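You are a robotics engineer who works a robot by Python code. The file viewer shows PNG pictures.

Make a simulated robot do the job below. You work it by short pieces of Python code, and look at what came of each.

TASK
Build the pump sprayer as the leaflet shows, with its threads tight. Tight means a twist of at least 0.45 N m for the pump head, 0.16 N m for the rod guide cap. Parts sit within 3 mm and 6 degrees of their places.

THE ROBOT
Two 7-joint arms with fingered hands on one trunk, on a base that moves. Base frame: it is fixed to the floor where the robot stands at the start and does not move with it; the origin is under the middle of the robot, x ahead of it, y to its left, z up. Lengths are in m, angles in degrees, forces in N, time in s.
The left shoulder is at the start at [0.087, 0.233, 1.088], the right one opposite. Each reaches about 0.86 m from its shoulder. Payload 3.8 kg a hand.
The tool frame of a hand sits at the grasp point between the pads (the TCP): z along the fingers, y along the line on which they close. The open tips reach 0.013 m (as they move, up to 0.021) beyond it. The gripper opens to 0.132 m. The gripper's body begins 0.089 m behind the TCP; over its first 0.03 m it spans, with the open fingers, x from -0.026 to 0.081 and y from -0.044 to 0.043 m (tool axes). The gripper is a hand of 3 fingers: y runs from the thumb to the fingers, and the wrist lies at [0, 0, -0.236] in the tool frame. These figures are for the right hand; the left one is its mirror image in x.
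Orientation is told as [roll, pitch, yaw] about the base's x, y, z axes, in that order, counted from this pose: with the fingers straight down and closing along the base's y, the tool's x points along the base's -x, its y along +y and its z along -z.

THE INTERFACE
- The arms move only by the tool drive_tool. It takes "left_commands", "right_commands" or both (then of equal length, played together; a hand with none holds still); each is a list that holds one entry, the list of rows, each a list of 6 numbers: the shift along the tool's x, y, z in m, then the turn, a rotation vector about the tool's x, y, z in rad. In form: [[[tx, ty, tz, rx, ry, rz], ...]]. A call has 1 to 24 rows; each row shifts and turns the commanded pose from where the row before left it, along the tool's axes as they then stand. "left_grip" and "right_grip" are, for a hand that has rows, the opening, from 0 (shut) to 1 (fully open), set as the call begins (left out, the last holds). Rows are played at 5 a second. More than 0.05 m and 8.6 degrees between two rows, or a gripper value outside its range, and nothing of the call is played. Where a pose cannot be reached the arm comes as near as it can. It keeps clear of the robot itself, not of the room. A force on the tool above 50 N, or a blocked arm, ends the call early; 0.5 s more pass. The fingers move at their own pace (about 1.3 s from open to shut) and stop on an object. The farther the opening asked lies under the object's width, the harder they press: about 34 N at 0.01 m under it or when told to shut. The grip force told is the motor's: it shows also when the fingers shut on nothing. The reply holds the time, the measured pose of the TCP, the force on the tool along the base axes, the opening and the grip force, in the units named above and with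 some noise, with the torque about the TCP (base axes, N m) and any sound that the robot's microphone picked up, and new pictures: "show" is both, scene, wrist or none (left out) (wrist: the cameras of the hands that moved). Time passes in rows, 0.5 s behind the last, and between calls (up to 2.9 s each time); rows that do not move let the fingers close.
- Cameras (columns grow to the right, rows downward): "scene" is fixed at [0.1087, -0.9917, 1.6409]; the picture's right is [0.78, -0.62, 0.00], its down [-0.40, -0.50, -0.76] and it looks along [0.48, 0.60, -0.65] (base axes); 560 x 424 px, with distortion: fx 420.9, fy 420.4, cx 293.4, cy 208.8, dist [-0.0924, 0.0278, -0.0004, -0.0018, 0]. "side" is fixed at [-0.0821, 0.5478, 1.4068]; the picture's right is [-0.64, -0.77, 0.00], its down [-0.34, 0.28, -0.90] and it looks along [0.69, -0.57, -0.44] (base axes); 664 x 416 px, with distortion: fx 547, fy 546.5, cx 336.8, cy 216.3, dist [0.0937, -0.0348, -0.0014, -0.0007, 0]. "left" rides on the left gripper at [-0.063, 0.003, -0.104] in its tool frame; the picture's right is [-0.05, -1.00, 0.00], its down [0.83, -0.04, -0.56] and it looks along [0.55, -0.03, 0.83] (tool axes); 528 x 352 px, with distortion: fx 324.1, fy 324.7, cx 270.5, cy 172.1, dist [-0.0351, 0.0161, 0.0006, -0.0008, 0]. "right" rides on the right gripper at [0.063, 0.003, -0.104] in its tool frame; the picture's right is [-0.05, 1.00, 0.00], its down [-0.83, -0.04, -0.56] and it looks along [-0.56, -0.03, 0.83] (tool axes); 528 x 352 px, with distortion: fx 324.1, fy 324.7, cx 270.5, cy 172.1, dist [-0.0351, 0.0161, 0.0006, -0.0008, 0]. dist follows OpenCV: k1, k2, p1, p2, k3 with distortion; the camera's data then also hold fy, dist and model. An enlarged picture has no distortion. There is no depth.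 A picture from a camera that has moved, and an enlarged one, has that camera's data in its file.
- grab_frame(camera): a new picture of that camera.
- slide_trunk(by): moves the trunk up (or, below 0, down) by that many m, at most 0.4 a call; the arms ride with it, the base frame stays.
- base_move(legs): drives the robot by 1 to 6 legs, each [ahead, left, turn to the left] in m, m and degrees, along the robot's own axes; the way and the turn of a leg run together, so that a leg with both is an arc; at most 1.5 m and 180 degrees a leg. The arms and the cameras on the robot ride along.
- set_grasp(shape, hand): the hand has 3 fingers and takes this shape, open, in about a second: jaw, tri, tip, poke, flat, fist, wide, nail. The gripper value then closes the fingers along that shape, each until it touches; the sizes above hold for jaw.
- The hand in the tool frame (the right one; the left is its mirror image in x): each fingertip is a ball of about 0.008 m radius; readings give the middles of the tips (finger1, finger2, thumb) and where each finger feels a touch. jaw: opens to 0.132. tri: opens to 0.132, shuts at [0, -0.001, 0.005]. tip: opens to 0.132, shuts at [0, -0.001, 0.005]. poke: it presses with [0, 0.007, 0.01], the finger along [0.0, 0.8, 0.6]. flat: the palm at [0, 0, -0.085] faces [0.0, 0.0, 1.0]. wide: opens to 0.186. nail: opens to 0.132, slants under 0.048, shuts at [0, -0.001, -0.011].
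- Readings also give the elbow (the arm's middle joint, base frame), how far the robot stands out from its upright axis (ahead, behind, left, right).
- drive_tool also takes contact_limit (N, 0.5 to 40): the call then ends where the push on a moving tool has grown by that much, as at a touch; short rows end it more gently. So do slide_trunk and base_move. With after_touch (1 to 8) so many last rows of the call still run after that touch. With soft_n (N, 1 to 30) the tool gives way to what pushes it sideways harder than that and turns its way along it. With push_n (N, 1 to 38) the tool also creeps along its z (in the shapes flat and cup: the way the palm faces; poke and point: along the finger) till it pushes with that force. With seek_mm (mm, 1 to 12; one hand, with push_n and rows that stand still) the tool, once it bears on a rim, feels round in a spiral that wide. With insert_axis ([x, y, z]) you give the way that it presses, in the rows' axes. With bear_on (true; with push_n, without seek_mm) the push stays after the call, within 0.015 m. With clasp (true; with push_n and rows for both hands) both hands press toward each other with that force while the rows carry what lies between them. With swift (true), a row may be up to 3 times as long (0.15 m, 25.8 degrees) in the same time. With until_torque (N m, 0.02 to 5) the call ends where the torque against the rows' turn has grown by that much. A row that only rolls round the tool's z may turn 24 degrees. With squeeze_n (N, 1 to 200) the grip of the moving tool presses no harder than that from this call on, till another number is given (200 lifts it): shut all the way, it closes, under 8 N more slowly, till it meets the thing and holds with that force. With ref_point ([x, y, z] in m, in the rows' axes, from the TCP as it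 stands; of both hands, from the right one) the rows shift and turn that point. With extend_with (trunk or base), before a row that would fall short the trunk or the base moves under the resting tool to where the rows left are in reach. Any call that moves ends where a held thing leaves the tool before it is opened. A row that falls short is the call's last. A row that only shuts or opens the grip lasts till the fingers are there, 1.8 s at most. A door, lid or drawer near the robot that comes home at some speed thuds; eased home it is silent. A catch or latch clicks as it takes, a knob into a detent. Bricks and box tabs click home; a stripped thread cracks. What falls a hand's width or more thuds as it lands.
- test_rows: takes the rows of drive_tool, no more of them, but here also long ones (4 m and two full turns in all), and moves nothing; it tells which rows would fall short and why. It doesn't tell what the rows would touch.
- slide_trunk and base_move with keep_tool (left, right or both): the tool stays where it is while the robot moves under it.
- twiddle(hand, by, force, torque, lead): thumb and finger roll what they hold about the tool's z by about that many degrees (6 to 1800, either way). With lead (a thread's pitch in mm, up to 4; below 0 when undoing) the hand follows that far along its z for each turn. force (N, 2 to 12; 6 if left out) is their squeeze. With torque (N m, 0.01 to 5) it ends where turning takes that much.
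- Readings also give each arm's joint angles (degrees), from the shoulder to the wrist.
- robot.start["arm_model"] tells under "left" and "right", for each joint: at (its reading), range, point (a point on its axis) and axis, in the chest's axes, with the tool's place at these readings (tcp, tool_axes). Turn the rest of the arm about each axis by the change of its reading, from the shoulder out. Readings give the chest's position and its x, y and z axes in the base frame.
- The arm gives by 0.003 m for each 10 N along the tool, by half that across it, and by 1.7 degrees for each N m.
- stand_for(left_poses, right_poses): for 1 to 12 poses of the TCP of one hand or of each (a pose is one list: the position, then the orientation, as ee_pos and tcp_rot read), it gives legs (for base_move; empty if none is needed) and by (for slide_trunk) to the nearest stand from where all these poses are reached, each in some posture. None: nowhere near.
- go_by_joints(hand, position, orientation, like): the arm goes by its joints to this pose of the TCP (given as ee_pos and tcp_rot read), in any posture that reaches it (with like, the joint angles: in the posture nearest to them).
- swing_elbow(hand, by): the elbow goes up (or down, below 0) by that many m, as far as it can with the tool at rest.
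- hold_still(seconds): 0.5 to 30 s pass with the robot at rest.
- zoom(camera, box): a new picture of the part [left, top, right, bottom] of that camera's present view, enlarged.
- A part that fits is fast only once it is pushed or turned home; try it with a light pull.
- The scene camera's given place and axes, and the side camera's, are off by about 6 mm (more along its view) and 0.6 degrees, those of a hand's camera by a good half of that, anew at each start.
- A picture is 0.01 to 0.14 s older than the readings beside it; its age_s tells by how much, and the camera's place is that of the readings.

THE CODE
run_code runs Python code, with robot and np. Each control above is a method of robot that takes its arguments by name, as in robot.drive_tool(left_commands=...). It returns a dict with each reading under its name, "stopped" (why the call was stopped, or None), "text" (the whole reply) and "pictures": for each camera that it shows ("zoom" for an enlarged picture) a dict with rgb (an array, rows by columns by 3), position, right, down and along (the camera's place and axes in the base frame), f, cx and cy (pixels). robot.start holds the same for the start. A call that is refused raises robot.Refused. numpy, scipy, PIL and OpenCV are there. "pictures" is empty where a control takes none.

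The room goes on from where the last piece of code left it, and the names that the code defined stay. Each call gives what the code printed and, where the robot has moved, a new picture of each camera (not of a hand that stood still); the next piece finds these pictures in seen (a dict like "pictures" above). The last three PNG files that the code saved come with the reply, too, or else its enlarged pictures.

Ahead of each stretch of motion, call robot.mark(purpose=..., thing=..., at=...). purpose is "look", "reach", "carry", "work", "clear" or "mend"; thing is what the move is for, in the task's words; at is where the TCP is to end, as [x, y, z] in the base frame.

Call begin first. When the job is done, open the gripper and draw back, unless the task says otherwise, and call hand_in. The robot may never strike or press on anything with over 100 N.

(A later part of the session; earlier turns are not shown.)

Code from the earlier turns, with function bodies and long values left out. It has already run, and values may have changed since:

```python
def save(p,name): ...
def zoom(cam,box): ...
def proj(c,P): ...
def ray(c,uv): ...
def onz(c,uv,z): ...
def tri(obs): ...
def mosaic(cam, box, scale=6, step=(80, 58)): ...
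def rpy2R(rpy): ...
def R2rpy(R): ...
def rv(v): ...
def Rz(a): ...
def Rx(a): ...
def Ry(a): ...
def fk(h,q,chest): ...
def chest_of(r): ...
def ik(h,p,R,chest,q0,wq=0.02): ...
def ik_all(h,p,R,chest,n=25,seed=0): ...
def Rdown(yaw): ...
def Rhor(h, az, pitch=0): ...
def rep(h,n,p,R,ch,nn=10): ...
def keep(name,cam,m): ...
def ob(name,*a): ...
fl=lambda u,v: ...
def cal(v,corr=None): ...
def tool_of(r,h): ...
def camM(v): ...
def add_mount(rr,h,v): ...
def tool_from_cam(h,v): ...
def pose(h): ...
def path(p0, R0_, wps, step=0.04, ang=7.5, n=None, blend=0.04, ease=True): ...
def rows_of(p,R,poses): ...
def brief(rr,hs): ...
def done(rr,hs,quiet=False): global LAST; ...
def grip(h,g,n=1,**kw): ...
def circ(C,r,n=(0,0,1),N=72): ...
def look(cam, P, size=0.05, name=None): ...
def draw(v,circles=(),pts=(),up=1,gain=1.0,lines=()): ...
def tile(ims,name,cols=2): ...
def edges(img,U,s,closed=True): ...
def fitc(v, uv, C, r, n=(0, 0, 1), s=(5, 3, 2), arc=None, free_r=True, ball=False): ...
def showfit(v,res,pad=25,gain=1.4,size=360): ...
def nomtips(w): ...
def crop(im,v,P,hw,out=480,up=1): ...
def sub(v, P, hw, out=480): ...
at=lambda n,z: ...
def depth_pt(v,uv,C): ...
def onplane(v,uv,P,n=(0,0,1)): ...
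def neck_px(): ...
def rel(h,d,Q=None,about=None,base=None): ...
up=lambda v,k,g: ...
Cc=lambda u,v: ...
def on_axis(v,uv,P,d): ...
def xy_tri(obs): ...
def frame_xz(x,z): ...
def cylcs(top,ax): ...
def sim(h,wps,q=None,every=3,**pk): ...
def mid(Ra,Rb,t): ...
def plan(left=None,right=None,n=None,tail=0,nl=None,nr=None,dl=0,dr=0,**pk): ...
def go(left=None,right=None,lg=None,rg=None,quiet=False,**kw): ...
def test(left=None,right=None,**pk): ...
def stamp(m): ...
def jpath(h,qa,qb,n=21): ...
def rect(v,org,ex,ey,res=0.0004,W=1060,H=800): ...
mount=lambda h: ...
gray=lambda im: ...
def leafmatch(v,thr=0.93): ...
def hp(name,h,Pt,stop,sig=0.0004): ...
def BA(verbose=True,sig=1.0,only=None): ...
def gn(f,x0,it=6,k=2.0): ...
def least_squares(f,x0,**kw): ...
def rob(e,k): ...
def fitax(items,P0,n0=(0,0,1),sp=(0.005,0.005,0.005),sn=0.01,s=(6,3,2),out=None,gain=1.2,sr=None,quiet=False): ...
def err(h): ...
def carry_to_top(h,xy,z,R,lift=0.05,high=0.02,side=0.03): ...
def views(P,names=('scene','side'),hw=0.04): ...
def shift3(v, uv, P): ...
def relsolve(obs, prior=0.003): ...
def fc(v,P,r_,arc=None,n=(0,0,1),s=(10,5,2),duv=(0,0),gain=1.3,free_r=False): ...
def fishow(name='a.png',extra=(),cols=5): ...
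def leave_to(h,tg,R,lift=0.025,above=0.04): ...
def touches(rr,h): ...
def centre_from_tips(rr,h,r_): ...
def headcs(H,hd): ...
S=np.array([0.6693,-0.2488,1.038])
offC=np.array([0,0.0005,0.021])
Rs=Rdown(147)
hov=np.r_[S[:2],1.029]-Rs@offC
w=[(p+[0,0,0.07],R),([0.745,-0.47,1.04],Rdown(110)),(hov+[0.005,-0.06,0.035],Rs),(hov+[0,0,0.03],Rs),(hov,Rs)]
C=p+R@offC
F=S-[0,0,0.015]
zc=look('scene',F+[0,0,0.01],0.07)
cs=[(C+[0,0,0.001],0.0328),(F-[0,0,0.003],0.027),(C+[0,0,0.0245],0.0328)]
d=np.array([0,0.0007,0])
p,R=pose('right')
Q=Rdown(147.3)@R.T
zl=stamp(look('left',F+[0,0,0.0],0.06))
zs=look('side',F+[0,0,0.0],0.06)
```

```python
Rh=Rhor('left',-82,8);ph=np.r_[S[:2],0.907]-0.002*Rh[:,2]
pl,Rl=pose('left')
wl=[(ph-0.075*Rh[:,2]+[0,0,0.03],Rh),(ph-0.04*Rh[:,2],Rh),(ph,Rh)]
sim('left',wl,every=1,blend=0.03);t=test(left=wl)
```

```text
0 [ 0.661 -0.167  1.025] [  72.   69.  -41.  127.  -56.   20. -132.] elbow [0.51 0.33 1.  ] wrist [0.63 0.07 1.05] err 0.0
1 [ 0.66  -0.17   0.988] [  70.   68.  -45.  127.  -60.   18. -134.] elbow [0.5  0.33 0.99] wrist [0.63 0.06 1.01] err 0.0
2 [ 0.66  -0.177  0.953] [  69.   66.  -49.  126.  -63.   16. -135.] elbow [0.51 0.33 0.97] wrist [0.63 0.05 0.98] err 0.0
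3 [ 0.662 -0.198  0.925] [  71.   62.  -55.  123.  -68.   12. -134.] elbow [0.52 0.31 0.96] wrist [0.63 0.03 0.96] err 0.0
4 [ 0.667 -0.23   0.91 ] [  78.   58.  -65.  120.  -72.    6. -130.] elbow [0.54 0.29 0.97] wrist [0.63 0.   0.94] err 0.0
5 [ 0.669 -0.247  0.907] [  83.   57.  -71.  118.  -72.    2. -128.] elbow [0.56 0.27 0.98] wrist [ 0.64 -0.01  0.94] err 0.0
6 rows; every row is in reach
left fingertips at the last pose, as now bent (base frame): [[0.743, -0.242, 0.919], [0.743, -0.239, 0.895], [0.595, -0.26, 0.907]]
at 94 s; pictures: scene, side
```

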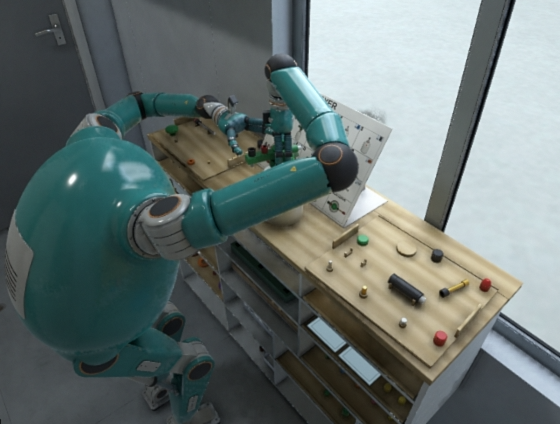

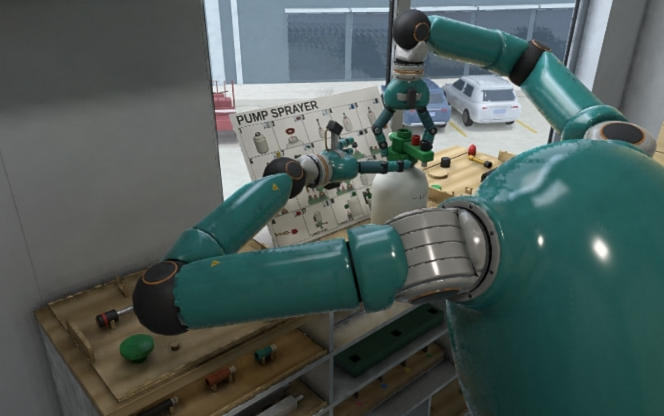

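```python
robot.mark(purpose='reach',thing='bottle',at=list(ph))
rr=go(left=wl,blend=0.03,n=9)
p,R=pose('left')
b=robot.grab_frame(camera='left')['pictures']['left'];b=dict(b);b['cam']='left'
cs=[(np.r_[S[:2],z],0.06) for z in (0.85,0.907,0.955)]
tile([draw(b,cs,up=1.8),draw(look('scene',np.r_[S[:2],0.91],0.13),cs,up=1.4,gain=1.2)],'a.png')
```

```text
t 96.4 stopped: None
  left p [ 0.6696 -0.245   0.9069] rpy [  0.5 -82.  -82.7] F [0.0, 0.1, -0.1] M [0.0, 0.01, 0.02] w 0.1302 gf 0.0 q [80.5, 56.2, -67.5, 118.4, -75.9, 5.0, -126.0]
   tips [[-0.0118, 0.074, 0.0049], [0.012, 0.0742, 0.0049], [0.0001, -0.0746, 0.0043]]
  | right_touch: [[0.0087, 0.0309, 0.0048], [-0.011, 0.0316, 0.0052], [0.0005, -0.0329, 0.0036]]
  | left joints allow a turn about the tool's z of: [50.0, -360.0]
at 96 s; pictures: scene, left, side, a.png
```

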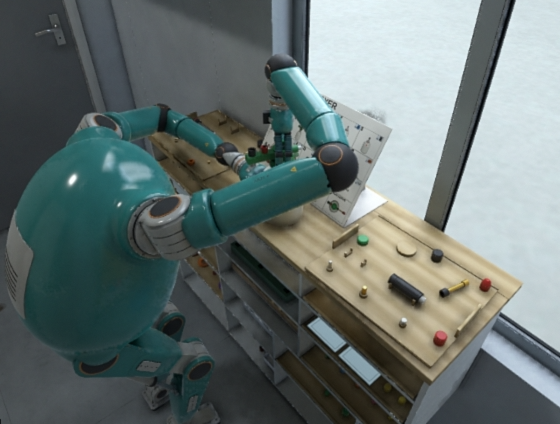

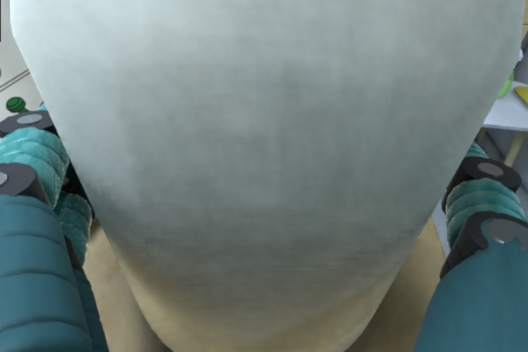

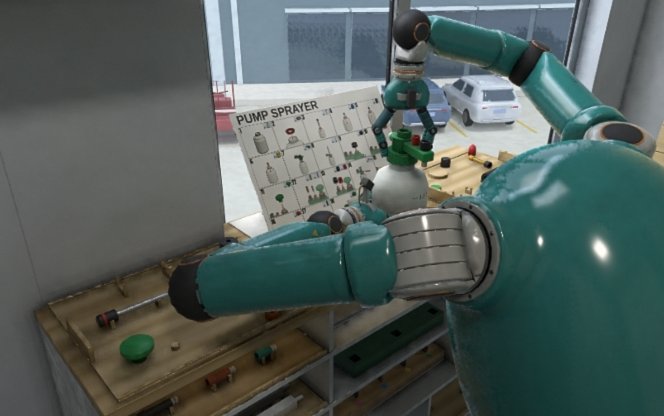

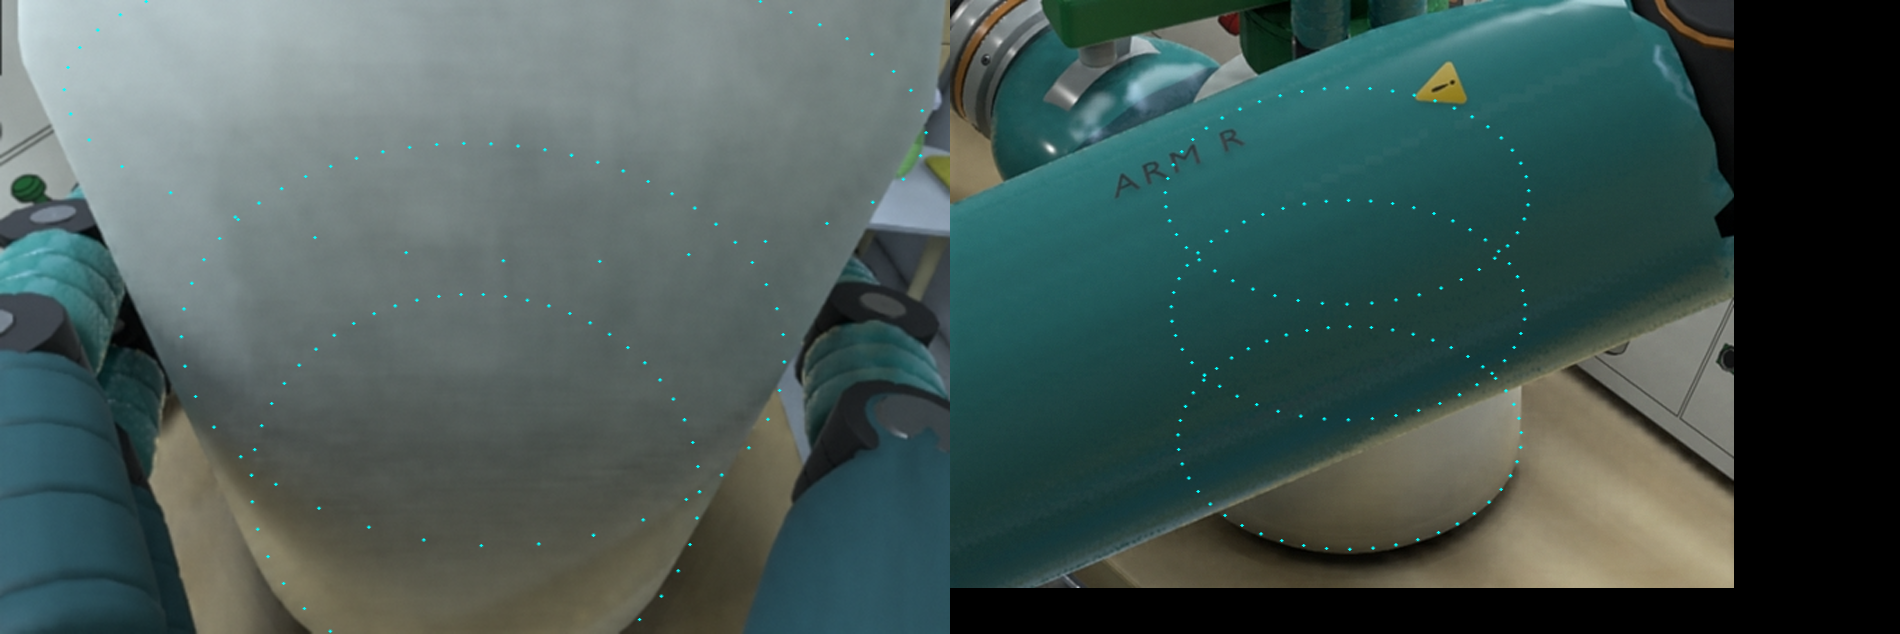

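```python
rr=grip('left',0.0,squeeze_n=30)
print(rr['right_ft_force'],rr['right_moment'],pose('right')[0])
```

```text
t 97.9 stopped: None
  left p [ 0.6696 -0.2453  0.907 ] rpy [  0.5 -81.9 -82.6] F [-0.4, 0.6, -0.5] M [0.01, 0.01, 0.03] w 0.1149 gf 30.0 q [81.0, 56.3, -68.1, 118.4, -76.1, 4.6, -125.6]
   tips [[-0.0114, 0.0651, 0.0052], [0.0119, 0.0652, 0.0061], [0.0002, -0.0639, 0.005]]
  | left_mean force: [0.67, 0.51, -0.1]
  | left_touch: [[-0.0114, 0.0596, 0.0054], [0.0108, 0.0602, 0.0059], [0.0003, -0.058, -0.0029]]
  | right_mean force: [-0.33, -0.55, 0.24]
  | right_touch: [[0.0088, 0.0314, 0.0053], [-0.0097, 0.0302, 0.0055], [0.0011, -0.0328, 0.0026]]
  | left joints allow a turn about the tool's z of: [50.0, -360.0]
[-0.8, -0.5, -0.3] [-0.19, 0.14, -0.07] [ 0.6678 -0.2491  1.0349]
at 98 s; pictures: scene, left, side
```

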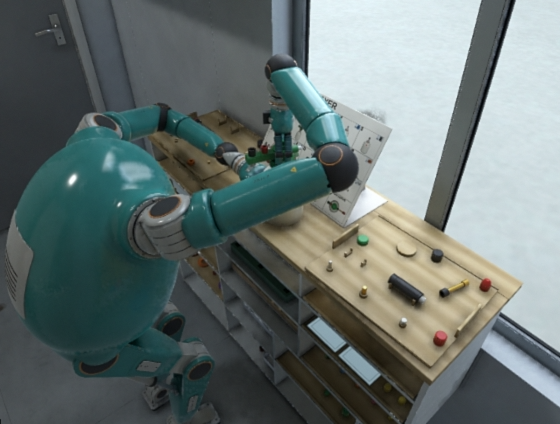

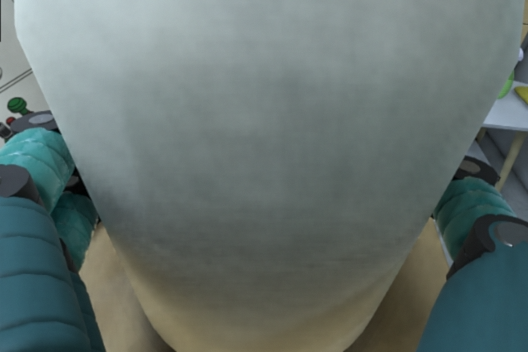

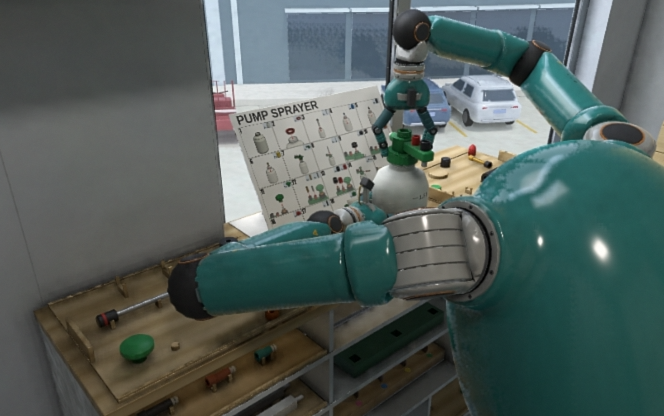

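```python
def screw(h,deg,n,**kw):
    rr=robot.drive_tool(**{h+'_commands':[[[0,0,0,0,0,np.radians(deg/n)]]*n]},**kw)
    done(rr,[h]);o='left' if h=='right' else 'right';print('  other',rr[o+'_ft_force'],rr[o+'_moment']);return rr
robot.mark(purpose='work',thing='pump head',at=[S[0],S[1],1.031])
rr=screw('right',210,14,push_n=5,until_torque=0.3)
zs=look('side',F+[0,0,0.0],0.09)
tile([draw(zs,[],up=1.5)],'a.png')
```

```text
t 101.2 stopped: None
  right p [ 0.67   -0.2489  1.0322] rpy [  0.7   0.5 -63.2] F [-1.4, -0.1, 3.1] M [-0.02, -0.03, 0.05] w 0.0565 gf 29.8 q [137.6, 63.3, -80.2, 106.2, 117.3, -93.8, 47.2]
   tips [[0.0124, 0.0346, 0.0049], [-0.0116, 0.0348, 0.0052], [-0.0003, -0.038, 0.0041]]
  | left_touch: [[-0.0121, 0.0597, 0.0056], [0.0111, 0.061, 0.0063], [0.0, -0.0589, -0.0026]]
  | right_touch: [[0.0094, 0.0315, 0.0055], [-0.0103, 0.0296, 0.0051], [0.0008, -0.0329, 0.003]]
  | right joints allow a turn about the tool's z of: [140.0, -220.0]
  other [1.0, -1.7, -0.5] [0.0, 0.1, -0.04]
at 101 s; pictures: scene, right, side, a.png
```

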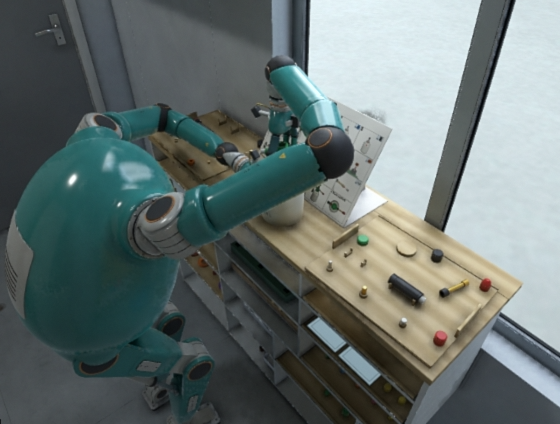

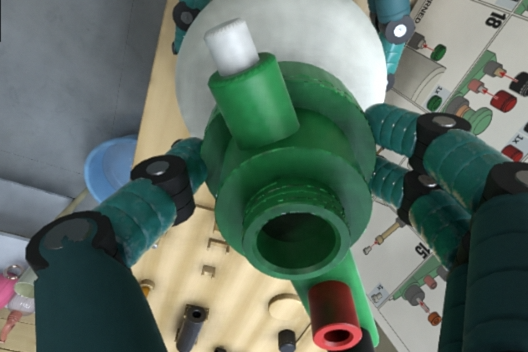

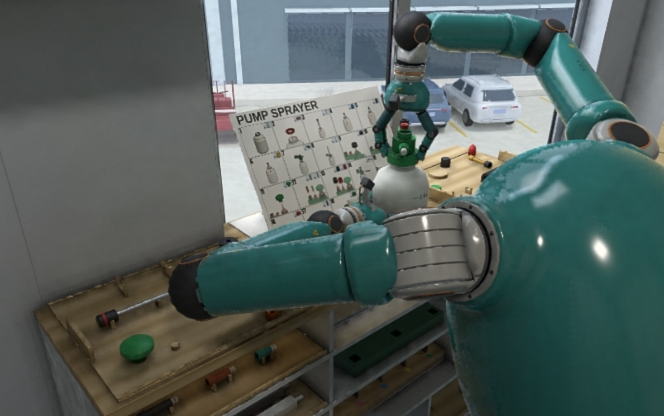

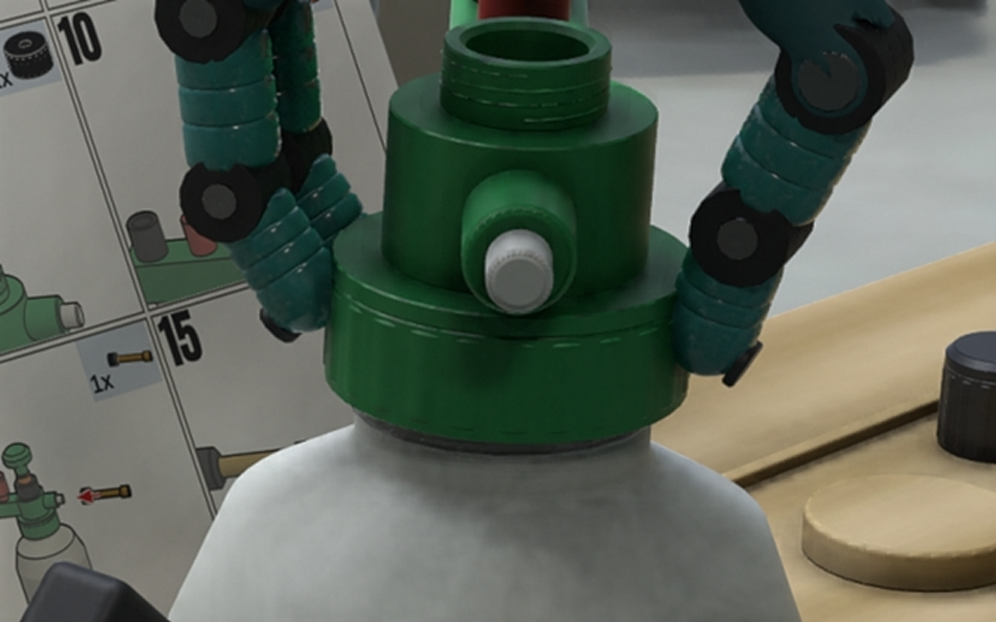

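```python
rr=screw('right',120,12,push_n=5,until_torque=0.25)
zs=look('side',F+[0,0,0.0],0.09)
tile([draw(zs,[],up=1.5)],'a.png')
```

```text
t 104.1 stopped: None
  right p [ 0.6681 -0.2503  1.0305] rpy [ -0.1   0.4 176.8] F [0.7, -0.1, 2.9] M [-0.16, 0.04, 0.06] w 0.0565 gf 30.3 q [146.4, 63.6, -92.4, 106.3, 121.3, -87.9, 163.8]
   tips [[0.0124, 0.0346, 0.0049], [-0.0116, 0.0348, 0.0052], [0.0002, -0.0391, 0.0035]]
  | left_touch: [[-0.0117, 0.0602, 0.0065], [0.0112, 0.0601, 0.0056], [0.0001, -0.0588, -0.0031]]
  | right_touch: [[0.0089, 0.0319, 0.0051], [-0.0099, 0.0313, 0.0048], [0.0014, -0.0346, 0.0024]]
  | right joints allow a turn about the tool's z of: [10.0, -340.0]
  other [-0.4, -0.3, 0.9] [-0.03, 0.07, -0.05]
at 104 s; pictures: scene, right, side, a.png
```

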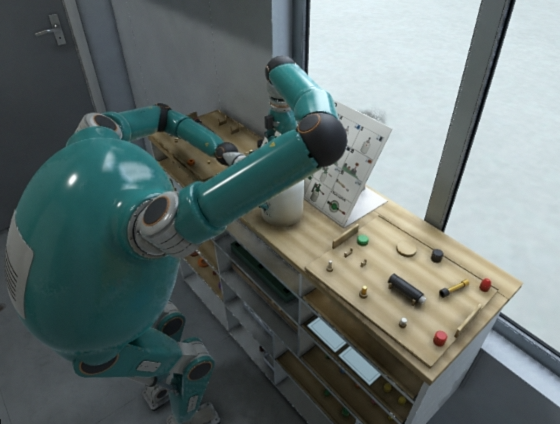

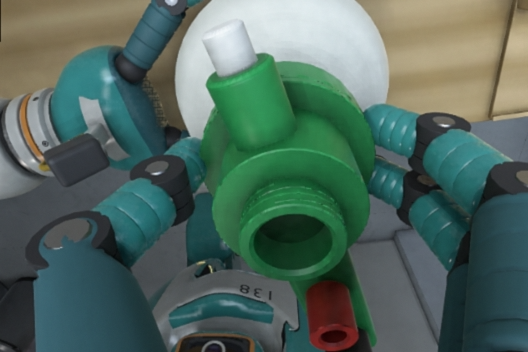

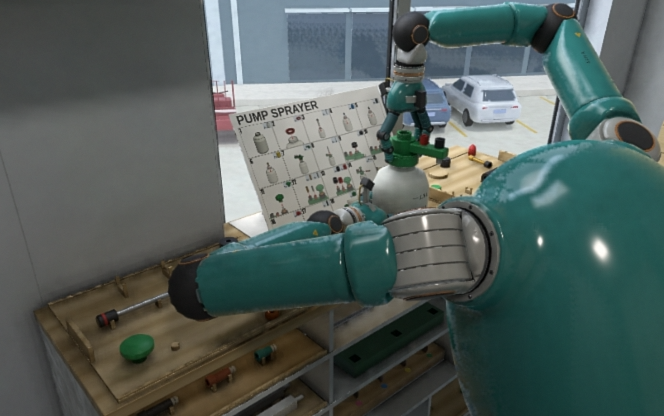

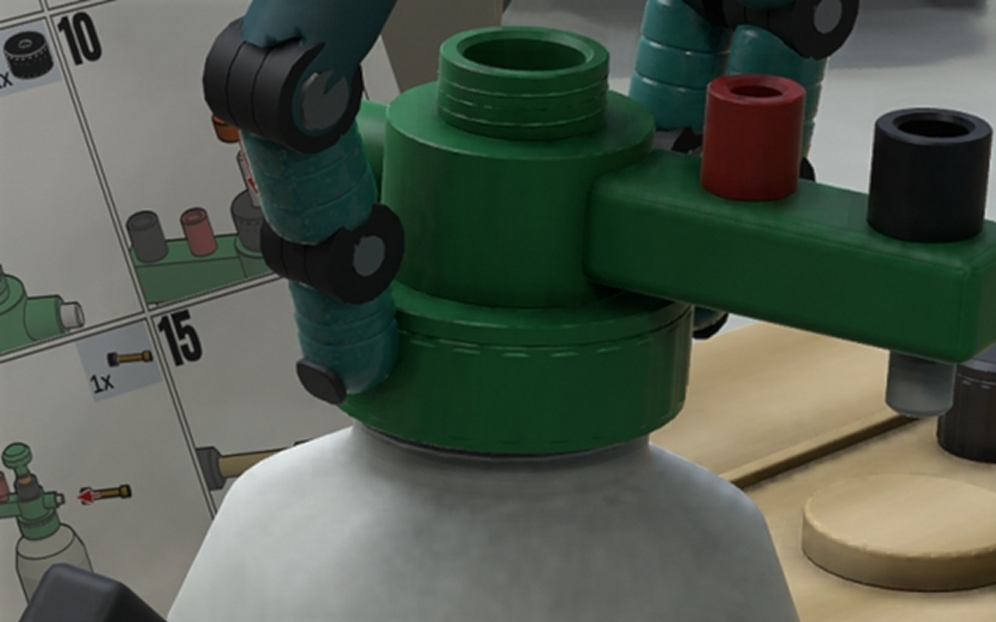

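```python
def raw(h,rows,g=None,**kw):
    a={h+'_commands':[[[float(x) for x in r_] for r_ in rows]]}
    if g is not None: a[h+'_grip']=float(g)
    return done(robot.drive_tool(**a,**kw),[h])
d8=np.radians(8)
rows=[[0,0,-0.002,0,0,0]]+[[0,0,-0.0225,0,0,-d8]]*3+[[0,0,0,0,0,-np.radians(23.8)]]*7+[[0,0,0.0228,0,0,-d8]]*3
print(robot.test_rows(right_commands=[rows])['text'])
robot.mark(purpose='reach',thing='pump head',at=[S[0],S[1],1.031])
rr=raw('right',rows,g=0.64)
tile([draw(look('side',F+[0,0,0.01],0.09),[],up=1.3),draw(look('right',F+[0,0,0.02],0.08),[],up=1.5)],'a.png')
```

```text
every row is in reach
right fingertips at the last pose, as now bent (base frame): [[0.641, -0.226, 1.025], [0.661, -0.214, 1.026], [0.69, -0.283, 1.026]]
t 107.4 stopped: None
  right p [ 0.6688 -0.2503  1.0295] rpy [ 0.3 -0.2 31.8] F [-0.2, 0.2, -1.1] M [0.0, 0.01, -0.04] w 0.0813 gf 0.0 q [129.4, 61.5, -69.6, 106.1, 113.4, -100.1, -45.0]
   tips [[0.0123, 0.0499, 0.0045], [-0.0112, 0.0499, 0.0046], [-0.0002, -0.0505, 0.0038]]
  | left_touch: [[-0.0114, 0.0603, 0.0063], [0.0109, 0.0595, 0.0062], [-0.0012, -0.0592, -0.0031]]
  | right joints allow a turn about the tool's z of: [230.0, -130.0]
at 107 s; pictures: scene, right, side, a.png
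```

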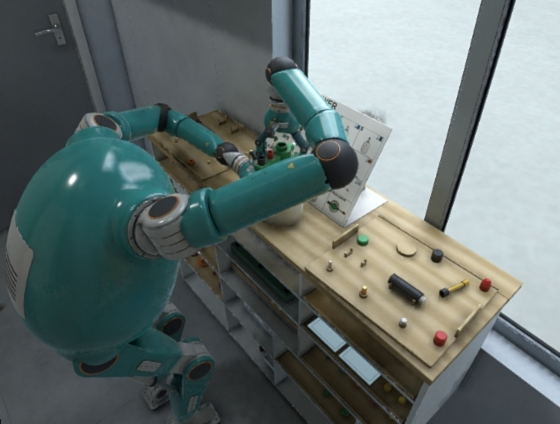

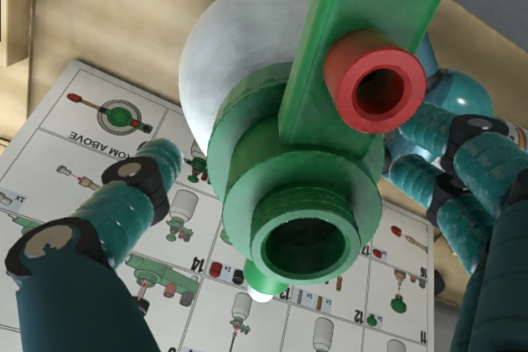

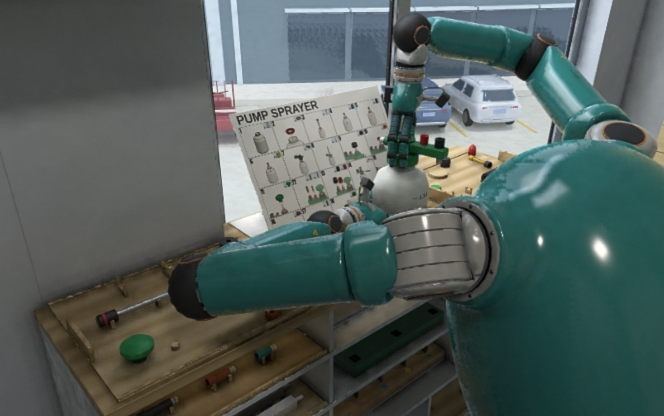

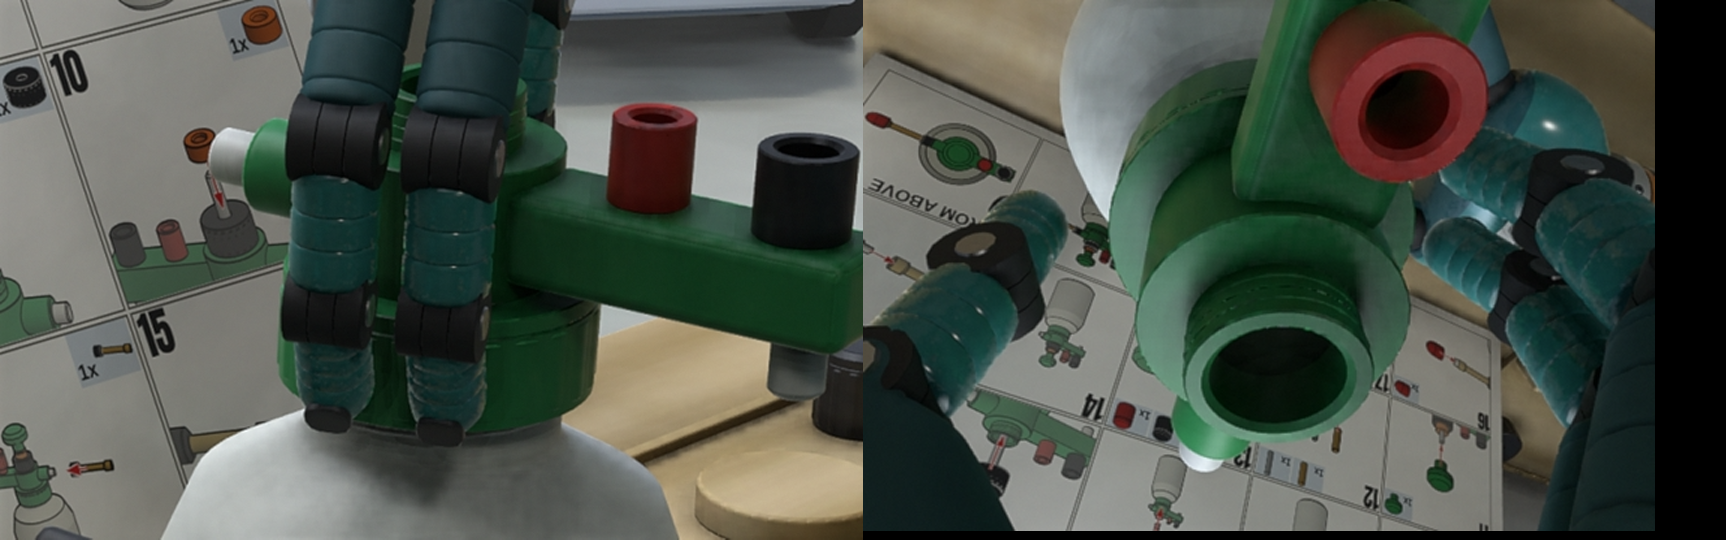

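```python
rr=raw('right',[[0,0.0015,0,0,0,0],[0]*6,[0]*6],g=0.0,squeeze_n=32)
if len(touches(rr,'right'))==3:
    robot.mark(purpose='work',thing='pump head',at=[S[0],S[1],1.029])
    rr=screw('right',210,21,push_n=4,until_torque=0.25)
zs=look('side',F+[0,0,0.0],0.09)
tile([draw(zs,[],up=1.5)],'a.png')
```

```text
t 108.4 stopped: None
  right p [ 0.6685 -0.249   1.03  ] rpy [ 0.3 -0.1 31.6] F [0.0, 0.2, 0.2] M [0.03, 0.02, -0.02] w 0.0636 gf 0.0 q [129.5, 61.2, -69.6, 106.0, 113.4, -100.0, -44.5]
   tips [[0.0126, 0.0377, 0.0049], [-0.0114, 0.0378, 0.0043], [0.0006, -0.0419, 0.0039]]
  | left_mean force: [0.48, 0.03, -0.09]
  | left_touch: [[-0.012, 0.0602, 0.0058], [0.0111, 0.0587, 0.0065], [0.0008, -0.0594, -0.0031]]
  | right_mean force: [-0.19, 0.09, 0.06]
  | right joints allow a turn about the tool's z of: [230.0, -130.0]
at 108 s; pictures: scene, right, side, a.png
```

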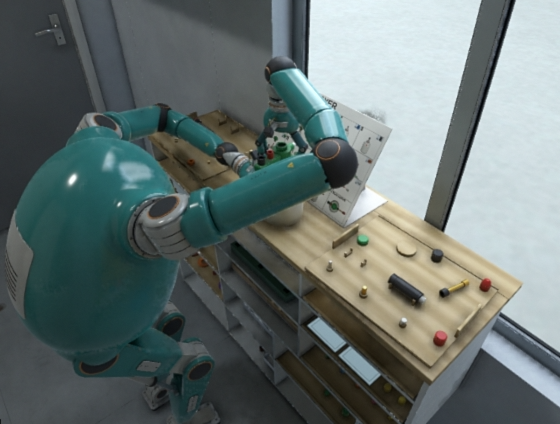

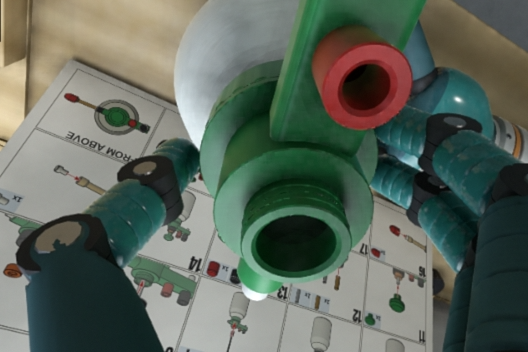

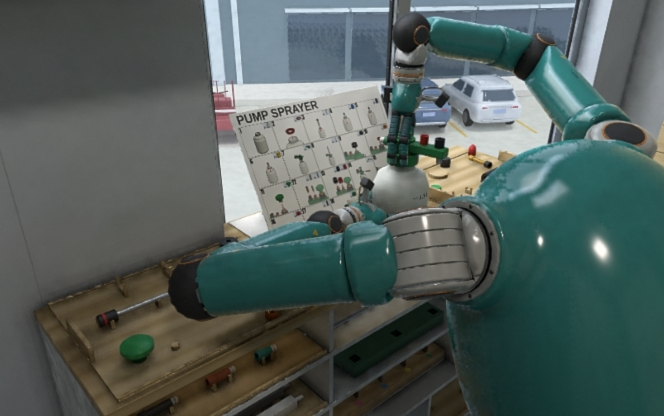

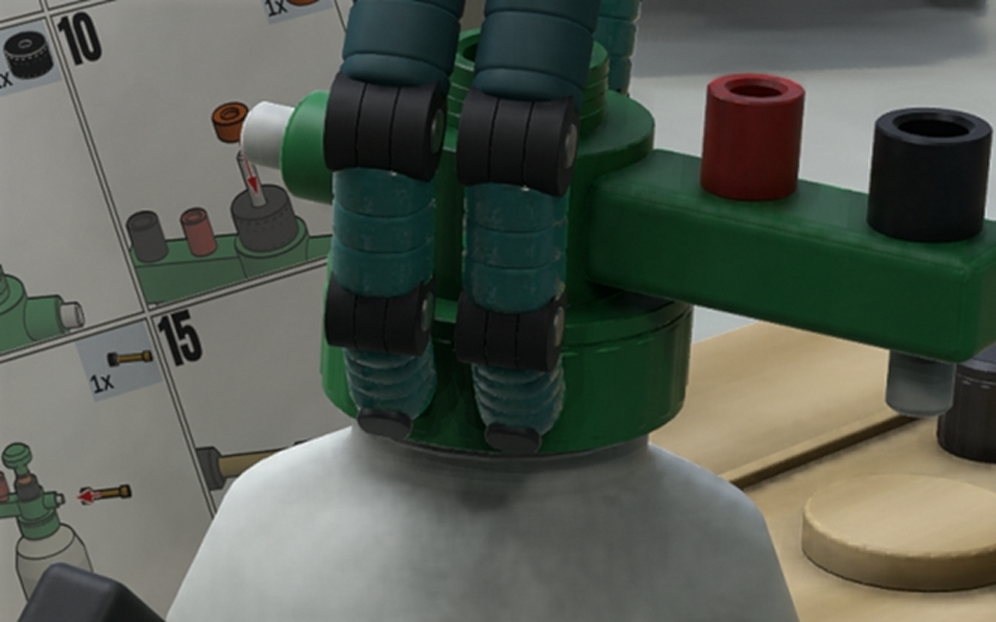

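```python
rr=done(robot.hold_still(seconds=0.5),['right'])
if len(touches(rr,'right'))==3:
    robot.mark(purpose='work',thing='pump head',at=[S[0],S[1],1.029])
    rr=screw('right',210,21,push_n=4,until_torque=0.25)
zs=look('side',F+[0,0,0.0],0.09)
tile([draw(zs,[],up=1.5)],'a.png')
```

```text
t 108.9 stopped: None
  right p [ 0.6685 -0.2491  1.0299] rpy [ 0.3 -0.1 31.6] F [-1.1, 0.9, -0.1] M [0.05, 0.02, -0.05] w 0.0572 gf 32.4 q [129.5, 61.2, -69.6, 106.0, 113.4, -100.1, -44.5]
   tips [[0.0117, 0.0358, 0.0048], [-0.0123, 0.0353, 0.0041], [-0.0006, -0.0394, 0.0042]]
  | left_mean force: [0.77, 0.17, 0.23]
  | left_touch: [[-0.0116, 0.0599, 0.006], [0.0107, 0.0594, 0.0065], [0.0001, -0.0589, -0.0026]]
  | right_mean force: [0.0, 0.16, 0.11]
  | right_touch: [[0.0106, 0.0307, 0.0056], [-0.0097, 0.0314, 0.0044], [-0.0007, -0.0334, 0.0038]]
t 113.5 stopped: None
  right p [ 0.6673 -0.2482  1.0257] rpy [  -0.1    0.2 -178.4] F [-0.2, -0.7, 4.1] M [-0.27, -0.03, 0.06] w 0.0564 gf 31.8 q [143.1, 63.4, -88.6, 106.8, 119.6, -89.3, 160.6]
   tips [[0.0117, 0.0358, 0.0048], [-0.0123, 0.0353, 0.0041], [-0.0002, -0.0374, 0.0037]]
  | left_touch: [[-0.0119, 0.0598, 0.0057], [0.0112, 0.0584, 0.0059], [0.0006, -0.0588, -0.0038]]
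  | right_touch: [[0.0088, 0.0301, 0.0048], [-0.0095, 0.0318, 0.0051], [0.0001, -0.0316, 0.0043]]
  | right joints allow a turn about the tool's z of: [10.0, -340.0]
  other [0.2, 1.1, 0.3] [0.0, 0.08, -0.06]
at 113 s; pictures: scene, right, side, a.png
```

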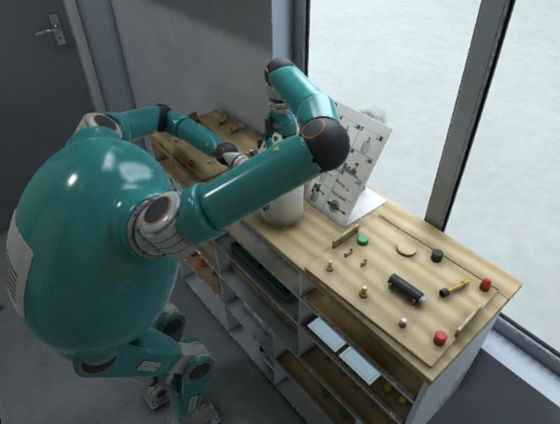

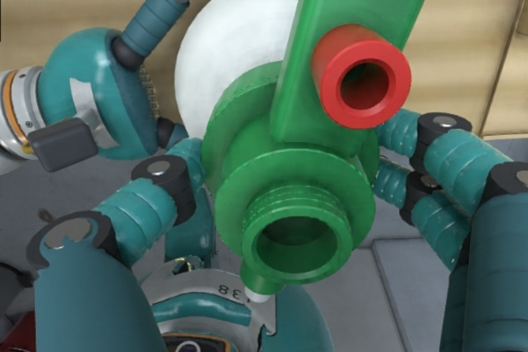

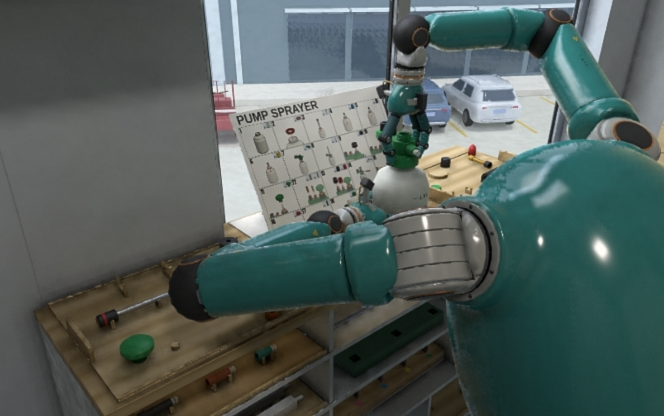

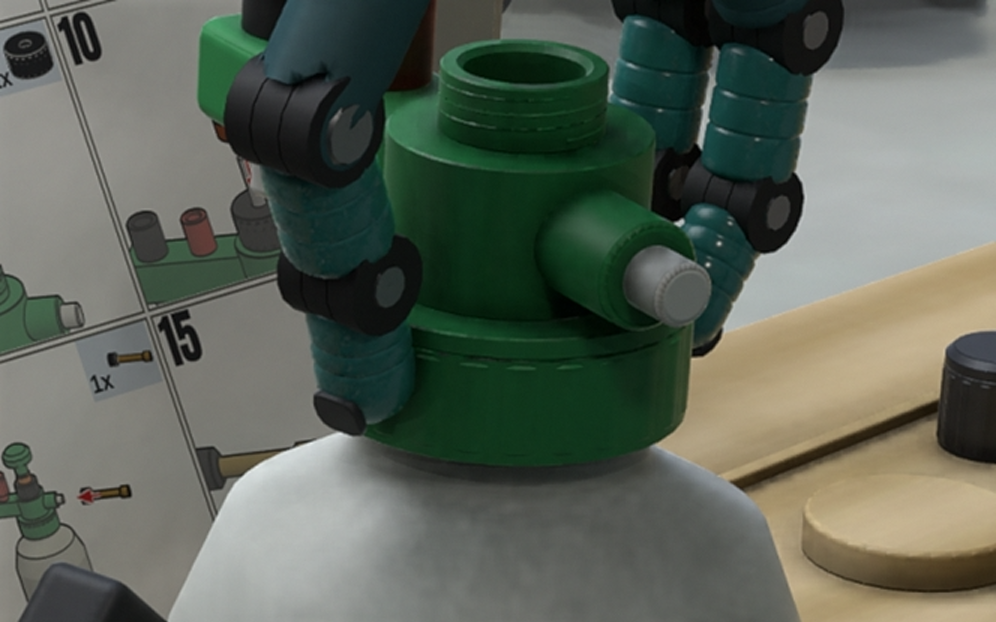

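```python
rows=[[0,0,-0.002,0,0,0],[0,0,-0.0225,0,0,0]]+[[0,0,-0.0225,0,0,-np.radians(4)],[0,0,-0.0225,0,0,-d8]]+[[0,0,0,0,0,-np.radians(23.2)]]*13+[[0,0,0.0228,0,0,-d8],[0,0,0.0228,0,0,-np.radians(3.4)],[0,0,0.0228,0,0,0]]
print(robot.test_rows(right_commands=[rows])['text'])
robot.mark(purpose='reach',thing='pump head',at=[S[0],S[1],1.027])
rr=raw('right',rows,g=0.62)
def head_in_tool(g=1.3):
    p,R=pose('right');z=look('right',p+R@[0,0,-0.044],0.03);P0=p+R@[0,0.0005,-0.0445]
    uv=fc(z,P0,0.0122,(190,350),s=(20,10,4,2),gain=g);uv2=fc(z,P0-[0,0,0.0012],0.011,(10,170),s=(20,10,4,2),gain=g)
    print(R.T@(onplane(z,uv,P0)-p),R.T@(onplane(z,uv2,P0-[0,0,0.0012])-p));fishow(extra=[draw(z,[(P0,0.0122)])],cols=3)
head_in_tool()
```

```text
every row is in reach
right fingertips at the last pose, as now bent (base frame): [[0.659, -0.286, 1.021], [0.639, -0.273, 1.021], [0.69, -0.217, 1.022]]
t 117.8 stopped: None
  right p [ 0.6683 -0.2482  1.0248] rpy [ -0.1  -0.  146.8] F [0.1, 0.1, 0.4] M [-0.01, 0.0, 0.0] w 0.0808 gf 0.0 q [129.6, 61.5, -70.6, 106.6, 113.1, -99.1, -159.7]
   tips [[0.0124, 0.0495, 0.0047], [-0.0122, 0.0493, 0.0056], [-0.0007, -0.0504, 0.0042]]
  | left_touch: [[-0.0116, 0.0587, 0.0063], [0.011, 0.058, 0.0063], [0.0004, -0.059, -0.004]]
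  | right joints allow a turn about the tool's z of: [350.0, -10.0]
[-0.0006 -0.0003 -0.0445] [-0.0026  0.0003 -0.0433]
at 118 s; pictures: scene, right, side, a.png
```

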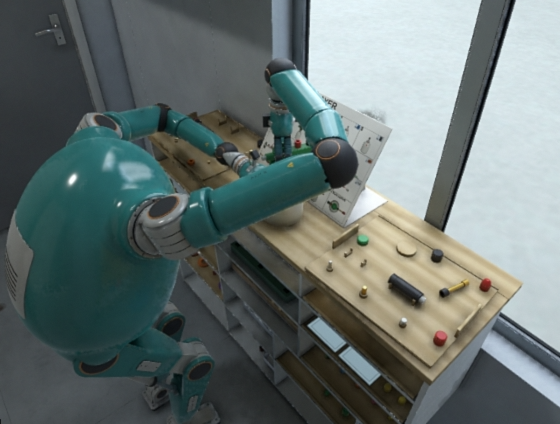

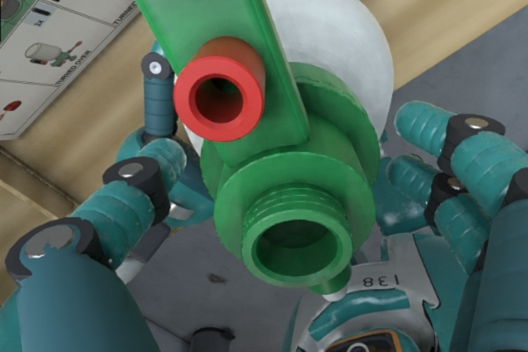

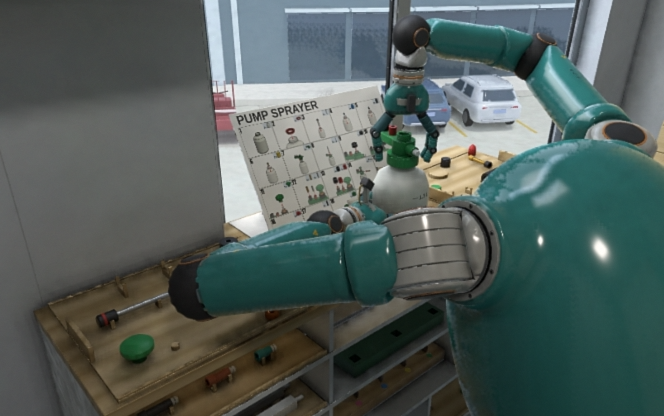

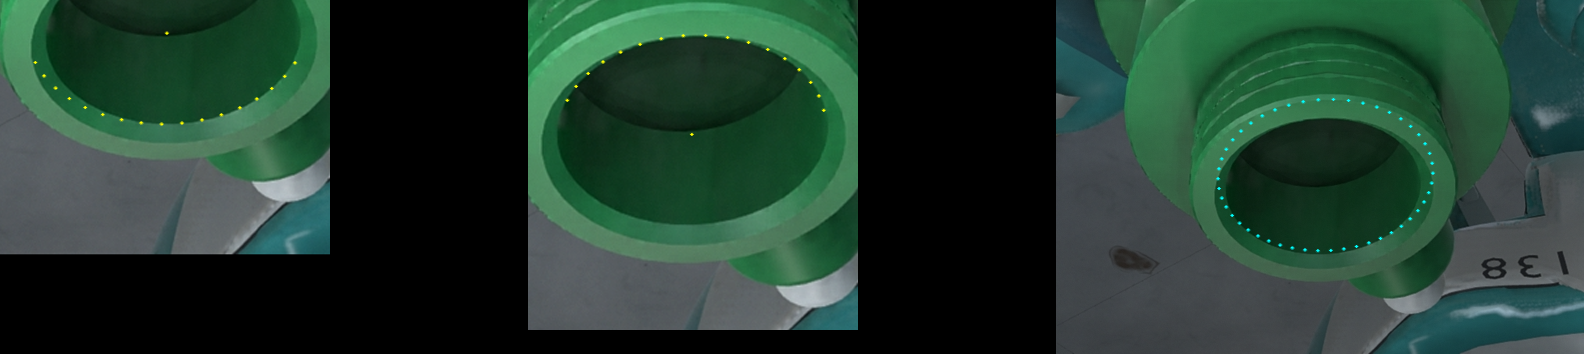

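```python
rr=grip('right',0.0,squeeze_n=32)
if len(touches(rr,'right'))==3:
    robot.mark(purpose='work',thing='pump head',at=[S[0],S[1],1.023])
    rr=screw('right',264,24,push_n=4,until_torque=0.25)
zs=look('side',F+[0,0,0.0],0.09)
tile([draw(zs,[],up=1.5)],'a.png')
```

```text
t 119.5 stopped: None
  right p [ 0.6681 -0.248   1.025 ] rpy [ -0.1  -0.  146.8] F [0.7, 1.0, 0.0] M [-0.01, 0.03, 0.01] w 0.0569 gf 32.3 q [129.6, 61.5, -70.6, 106.6, 113.2, -99.1, -159.7]
   tips [[0.0125, 0.0372, 0.0056], [-0.0126, 0.0361, 0.0054], [0.0001, -0.0377, 0.004]]
  | left_mean force: [0.15, -0.16, -0.89]
  | left_touch: [[-0.0122, 0.0592, 0.0053], [0.0118, 0.0592, 0.0057], [0.0007, -0.06, -0.004]]
  | right_mean force: [0.03, -0.01, 0.07]
  | right_touch: [[0.0102, 0.032, 0.0051], [-0.0097, 0.0314, 0.0041], [0.0015, -0.0325, 0.0042]]
  | right joints allow a turn about the tool's z of: [350.0, -10.0]
t 124.8 stopped: None
  right p [ 0.6668 -0.2482  1.0205] rpy [   0.1    0.4 -117.6] F [-1.5, -0.8, 3.6] M [-0.04, 0.01, 0.1] w 0.0569 gf 32.5 q [144.8, 63.5, -91.8, 107.5, 120.3, -87.0, 99.2]
   tips [[0.0125, 0.0372, 0.0056], [-0.0126, 0.0361, 0.0054], [0.0001, -0.0377, 0.004]]
  | left_touch: [[-0.0117, 0.0605, 0.006], [0.0107, 0.0594, 0.006], [0.0, -0.0588, -0.0041]]
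  | right_touch: [[0.0095, 0.0323, 0.0054], [-0.0105, 0.0318, 0.0045], [0.0003, -0.0318, 0.0046]]
  | right joints allow a turn about the tool's z of: [80.0, -280.0]
  other [1.3, 0.7, -2.1] [0.01, 0.06, -0.08]
at 125 s; pictures: scene, right, side, a.png
```

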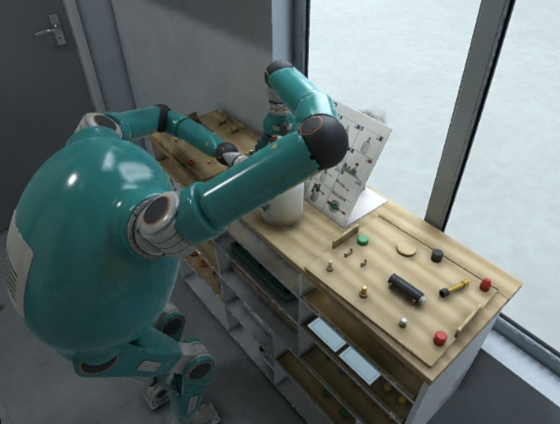

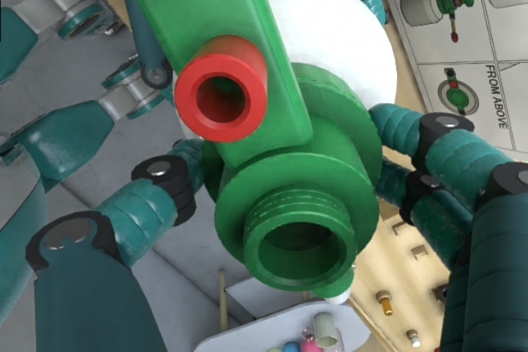

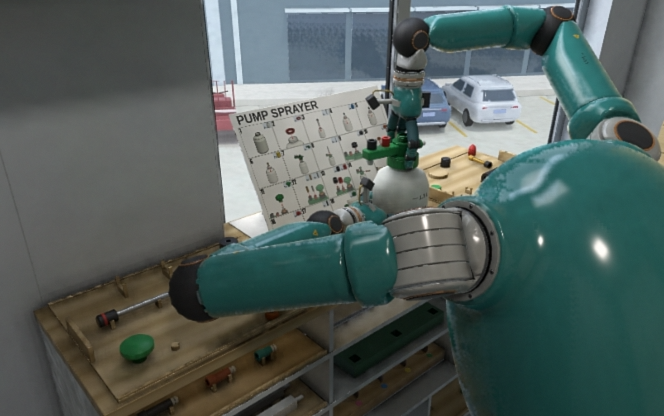

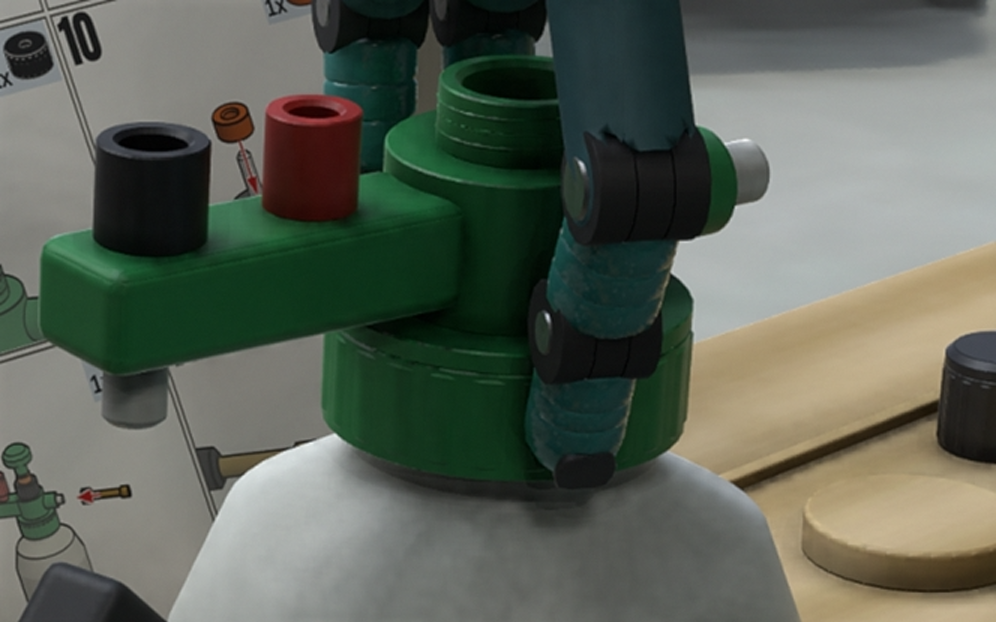

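```python
rr=screw('right',68,17,push_n=3,until_torque=0.35)
```

```text
t 128.7 stopped: None
  right p [ 0.667  -0.2493  1.0205] rpy [ -0.3   0.3 174.7] F [-0.1, -0.8, 2.6] M [-0.15, 0.0, 0.06] w 0.0568 gf 31.7 q [150.2, 63.1, -99.2, 107.5, 122.9, -83.2, 164.7]
   tips [[0.0125, 0.0372, 0.0056], [-0.0126, 0.0361, 0.0054], [0.0001, -0.0377, 0.004]]
  | left_touch: [[-0.0117, 0.0587, 0.0055], [0.0116, 0.0589, 0.0065], [0.0001, -0.0589, -0.0041]]
  | right_touch: [[0.0111, 0.0316, 0.0048], [-0.01, 0.0312, 0.0049], [0.0012, -0.0315, 0.004]]
  | right joints allow a turn about the tool's z of: [20.0, -350.0]
  other [0.3, -0.1, -2.4] [-0.02, 0.05, -0.06]
at 129 s; pictures: scene, right, side
```

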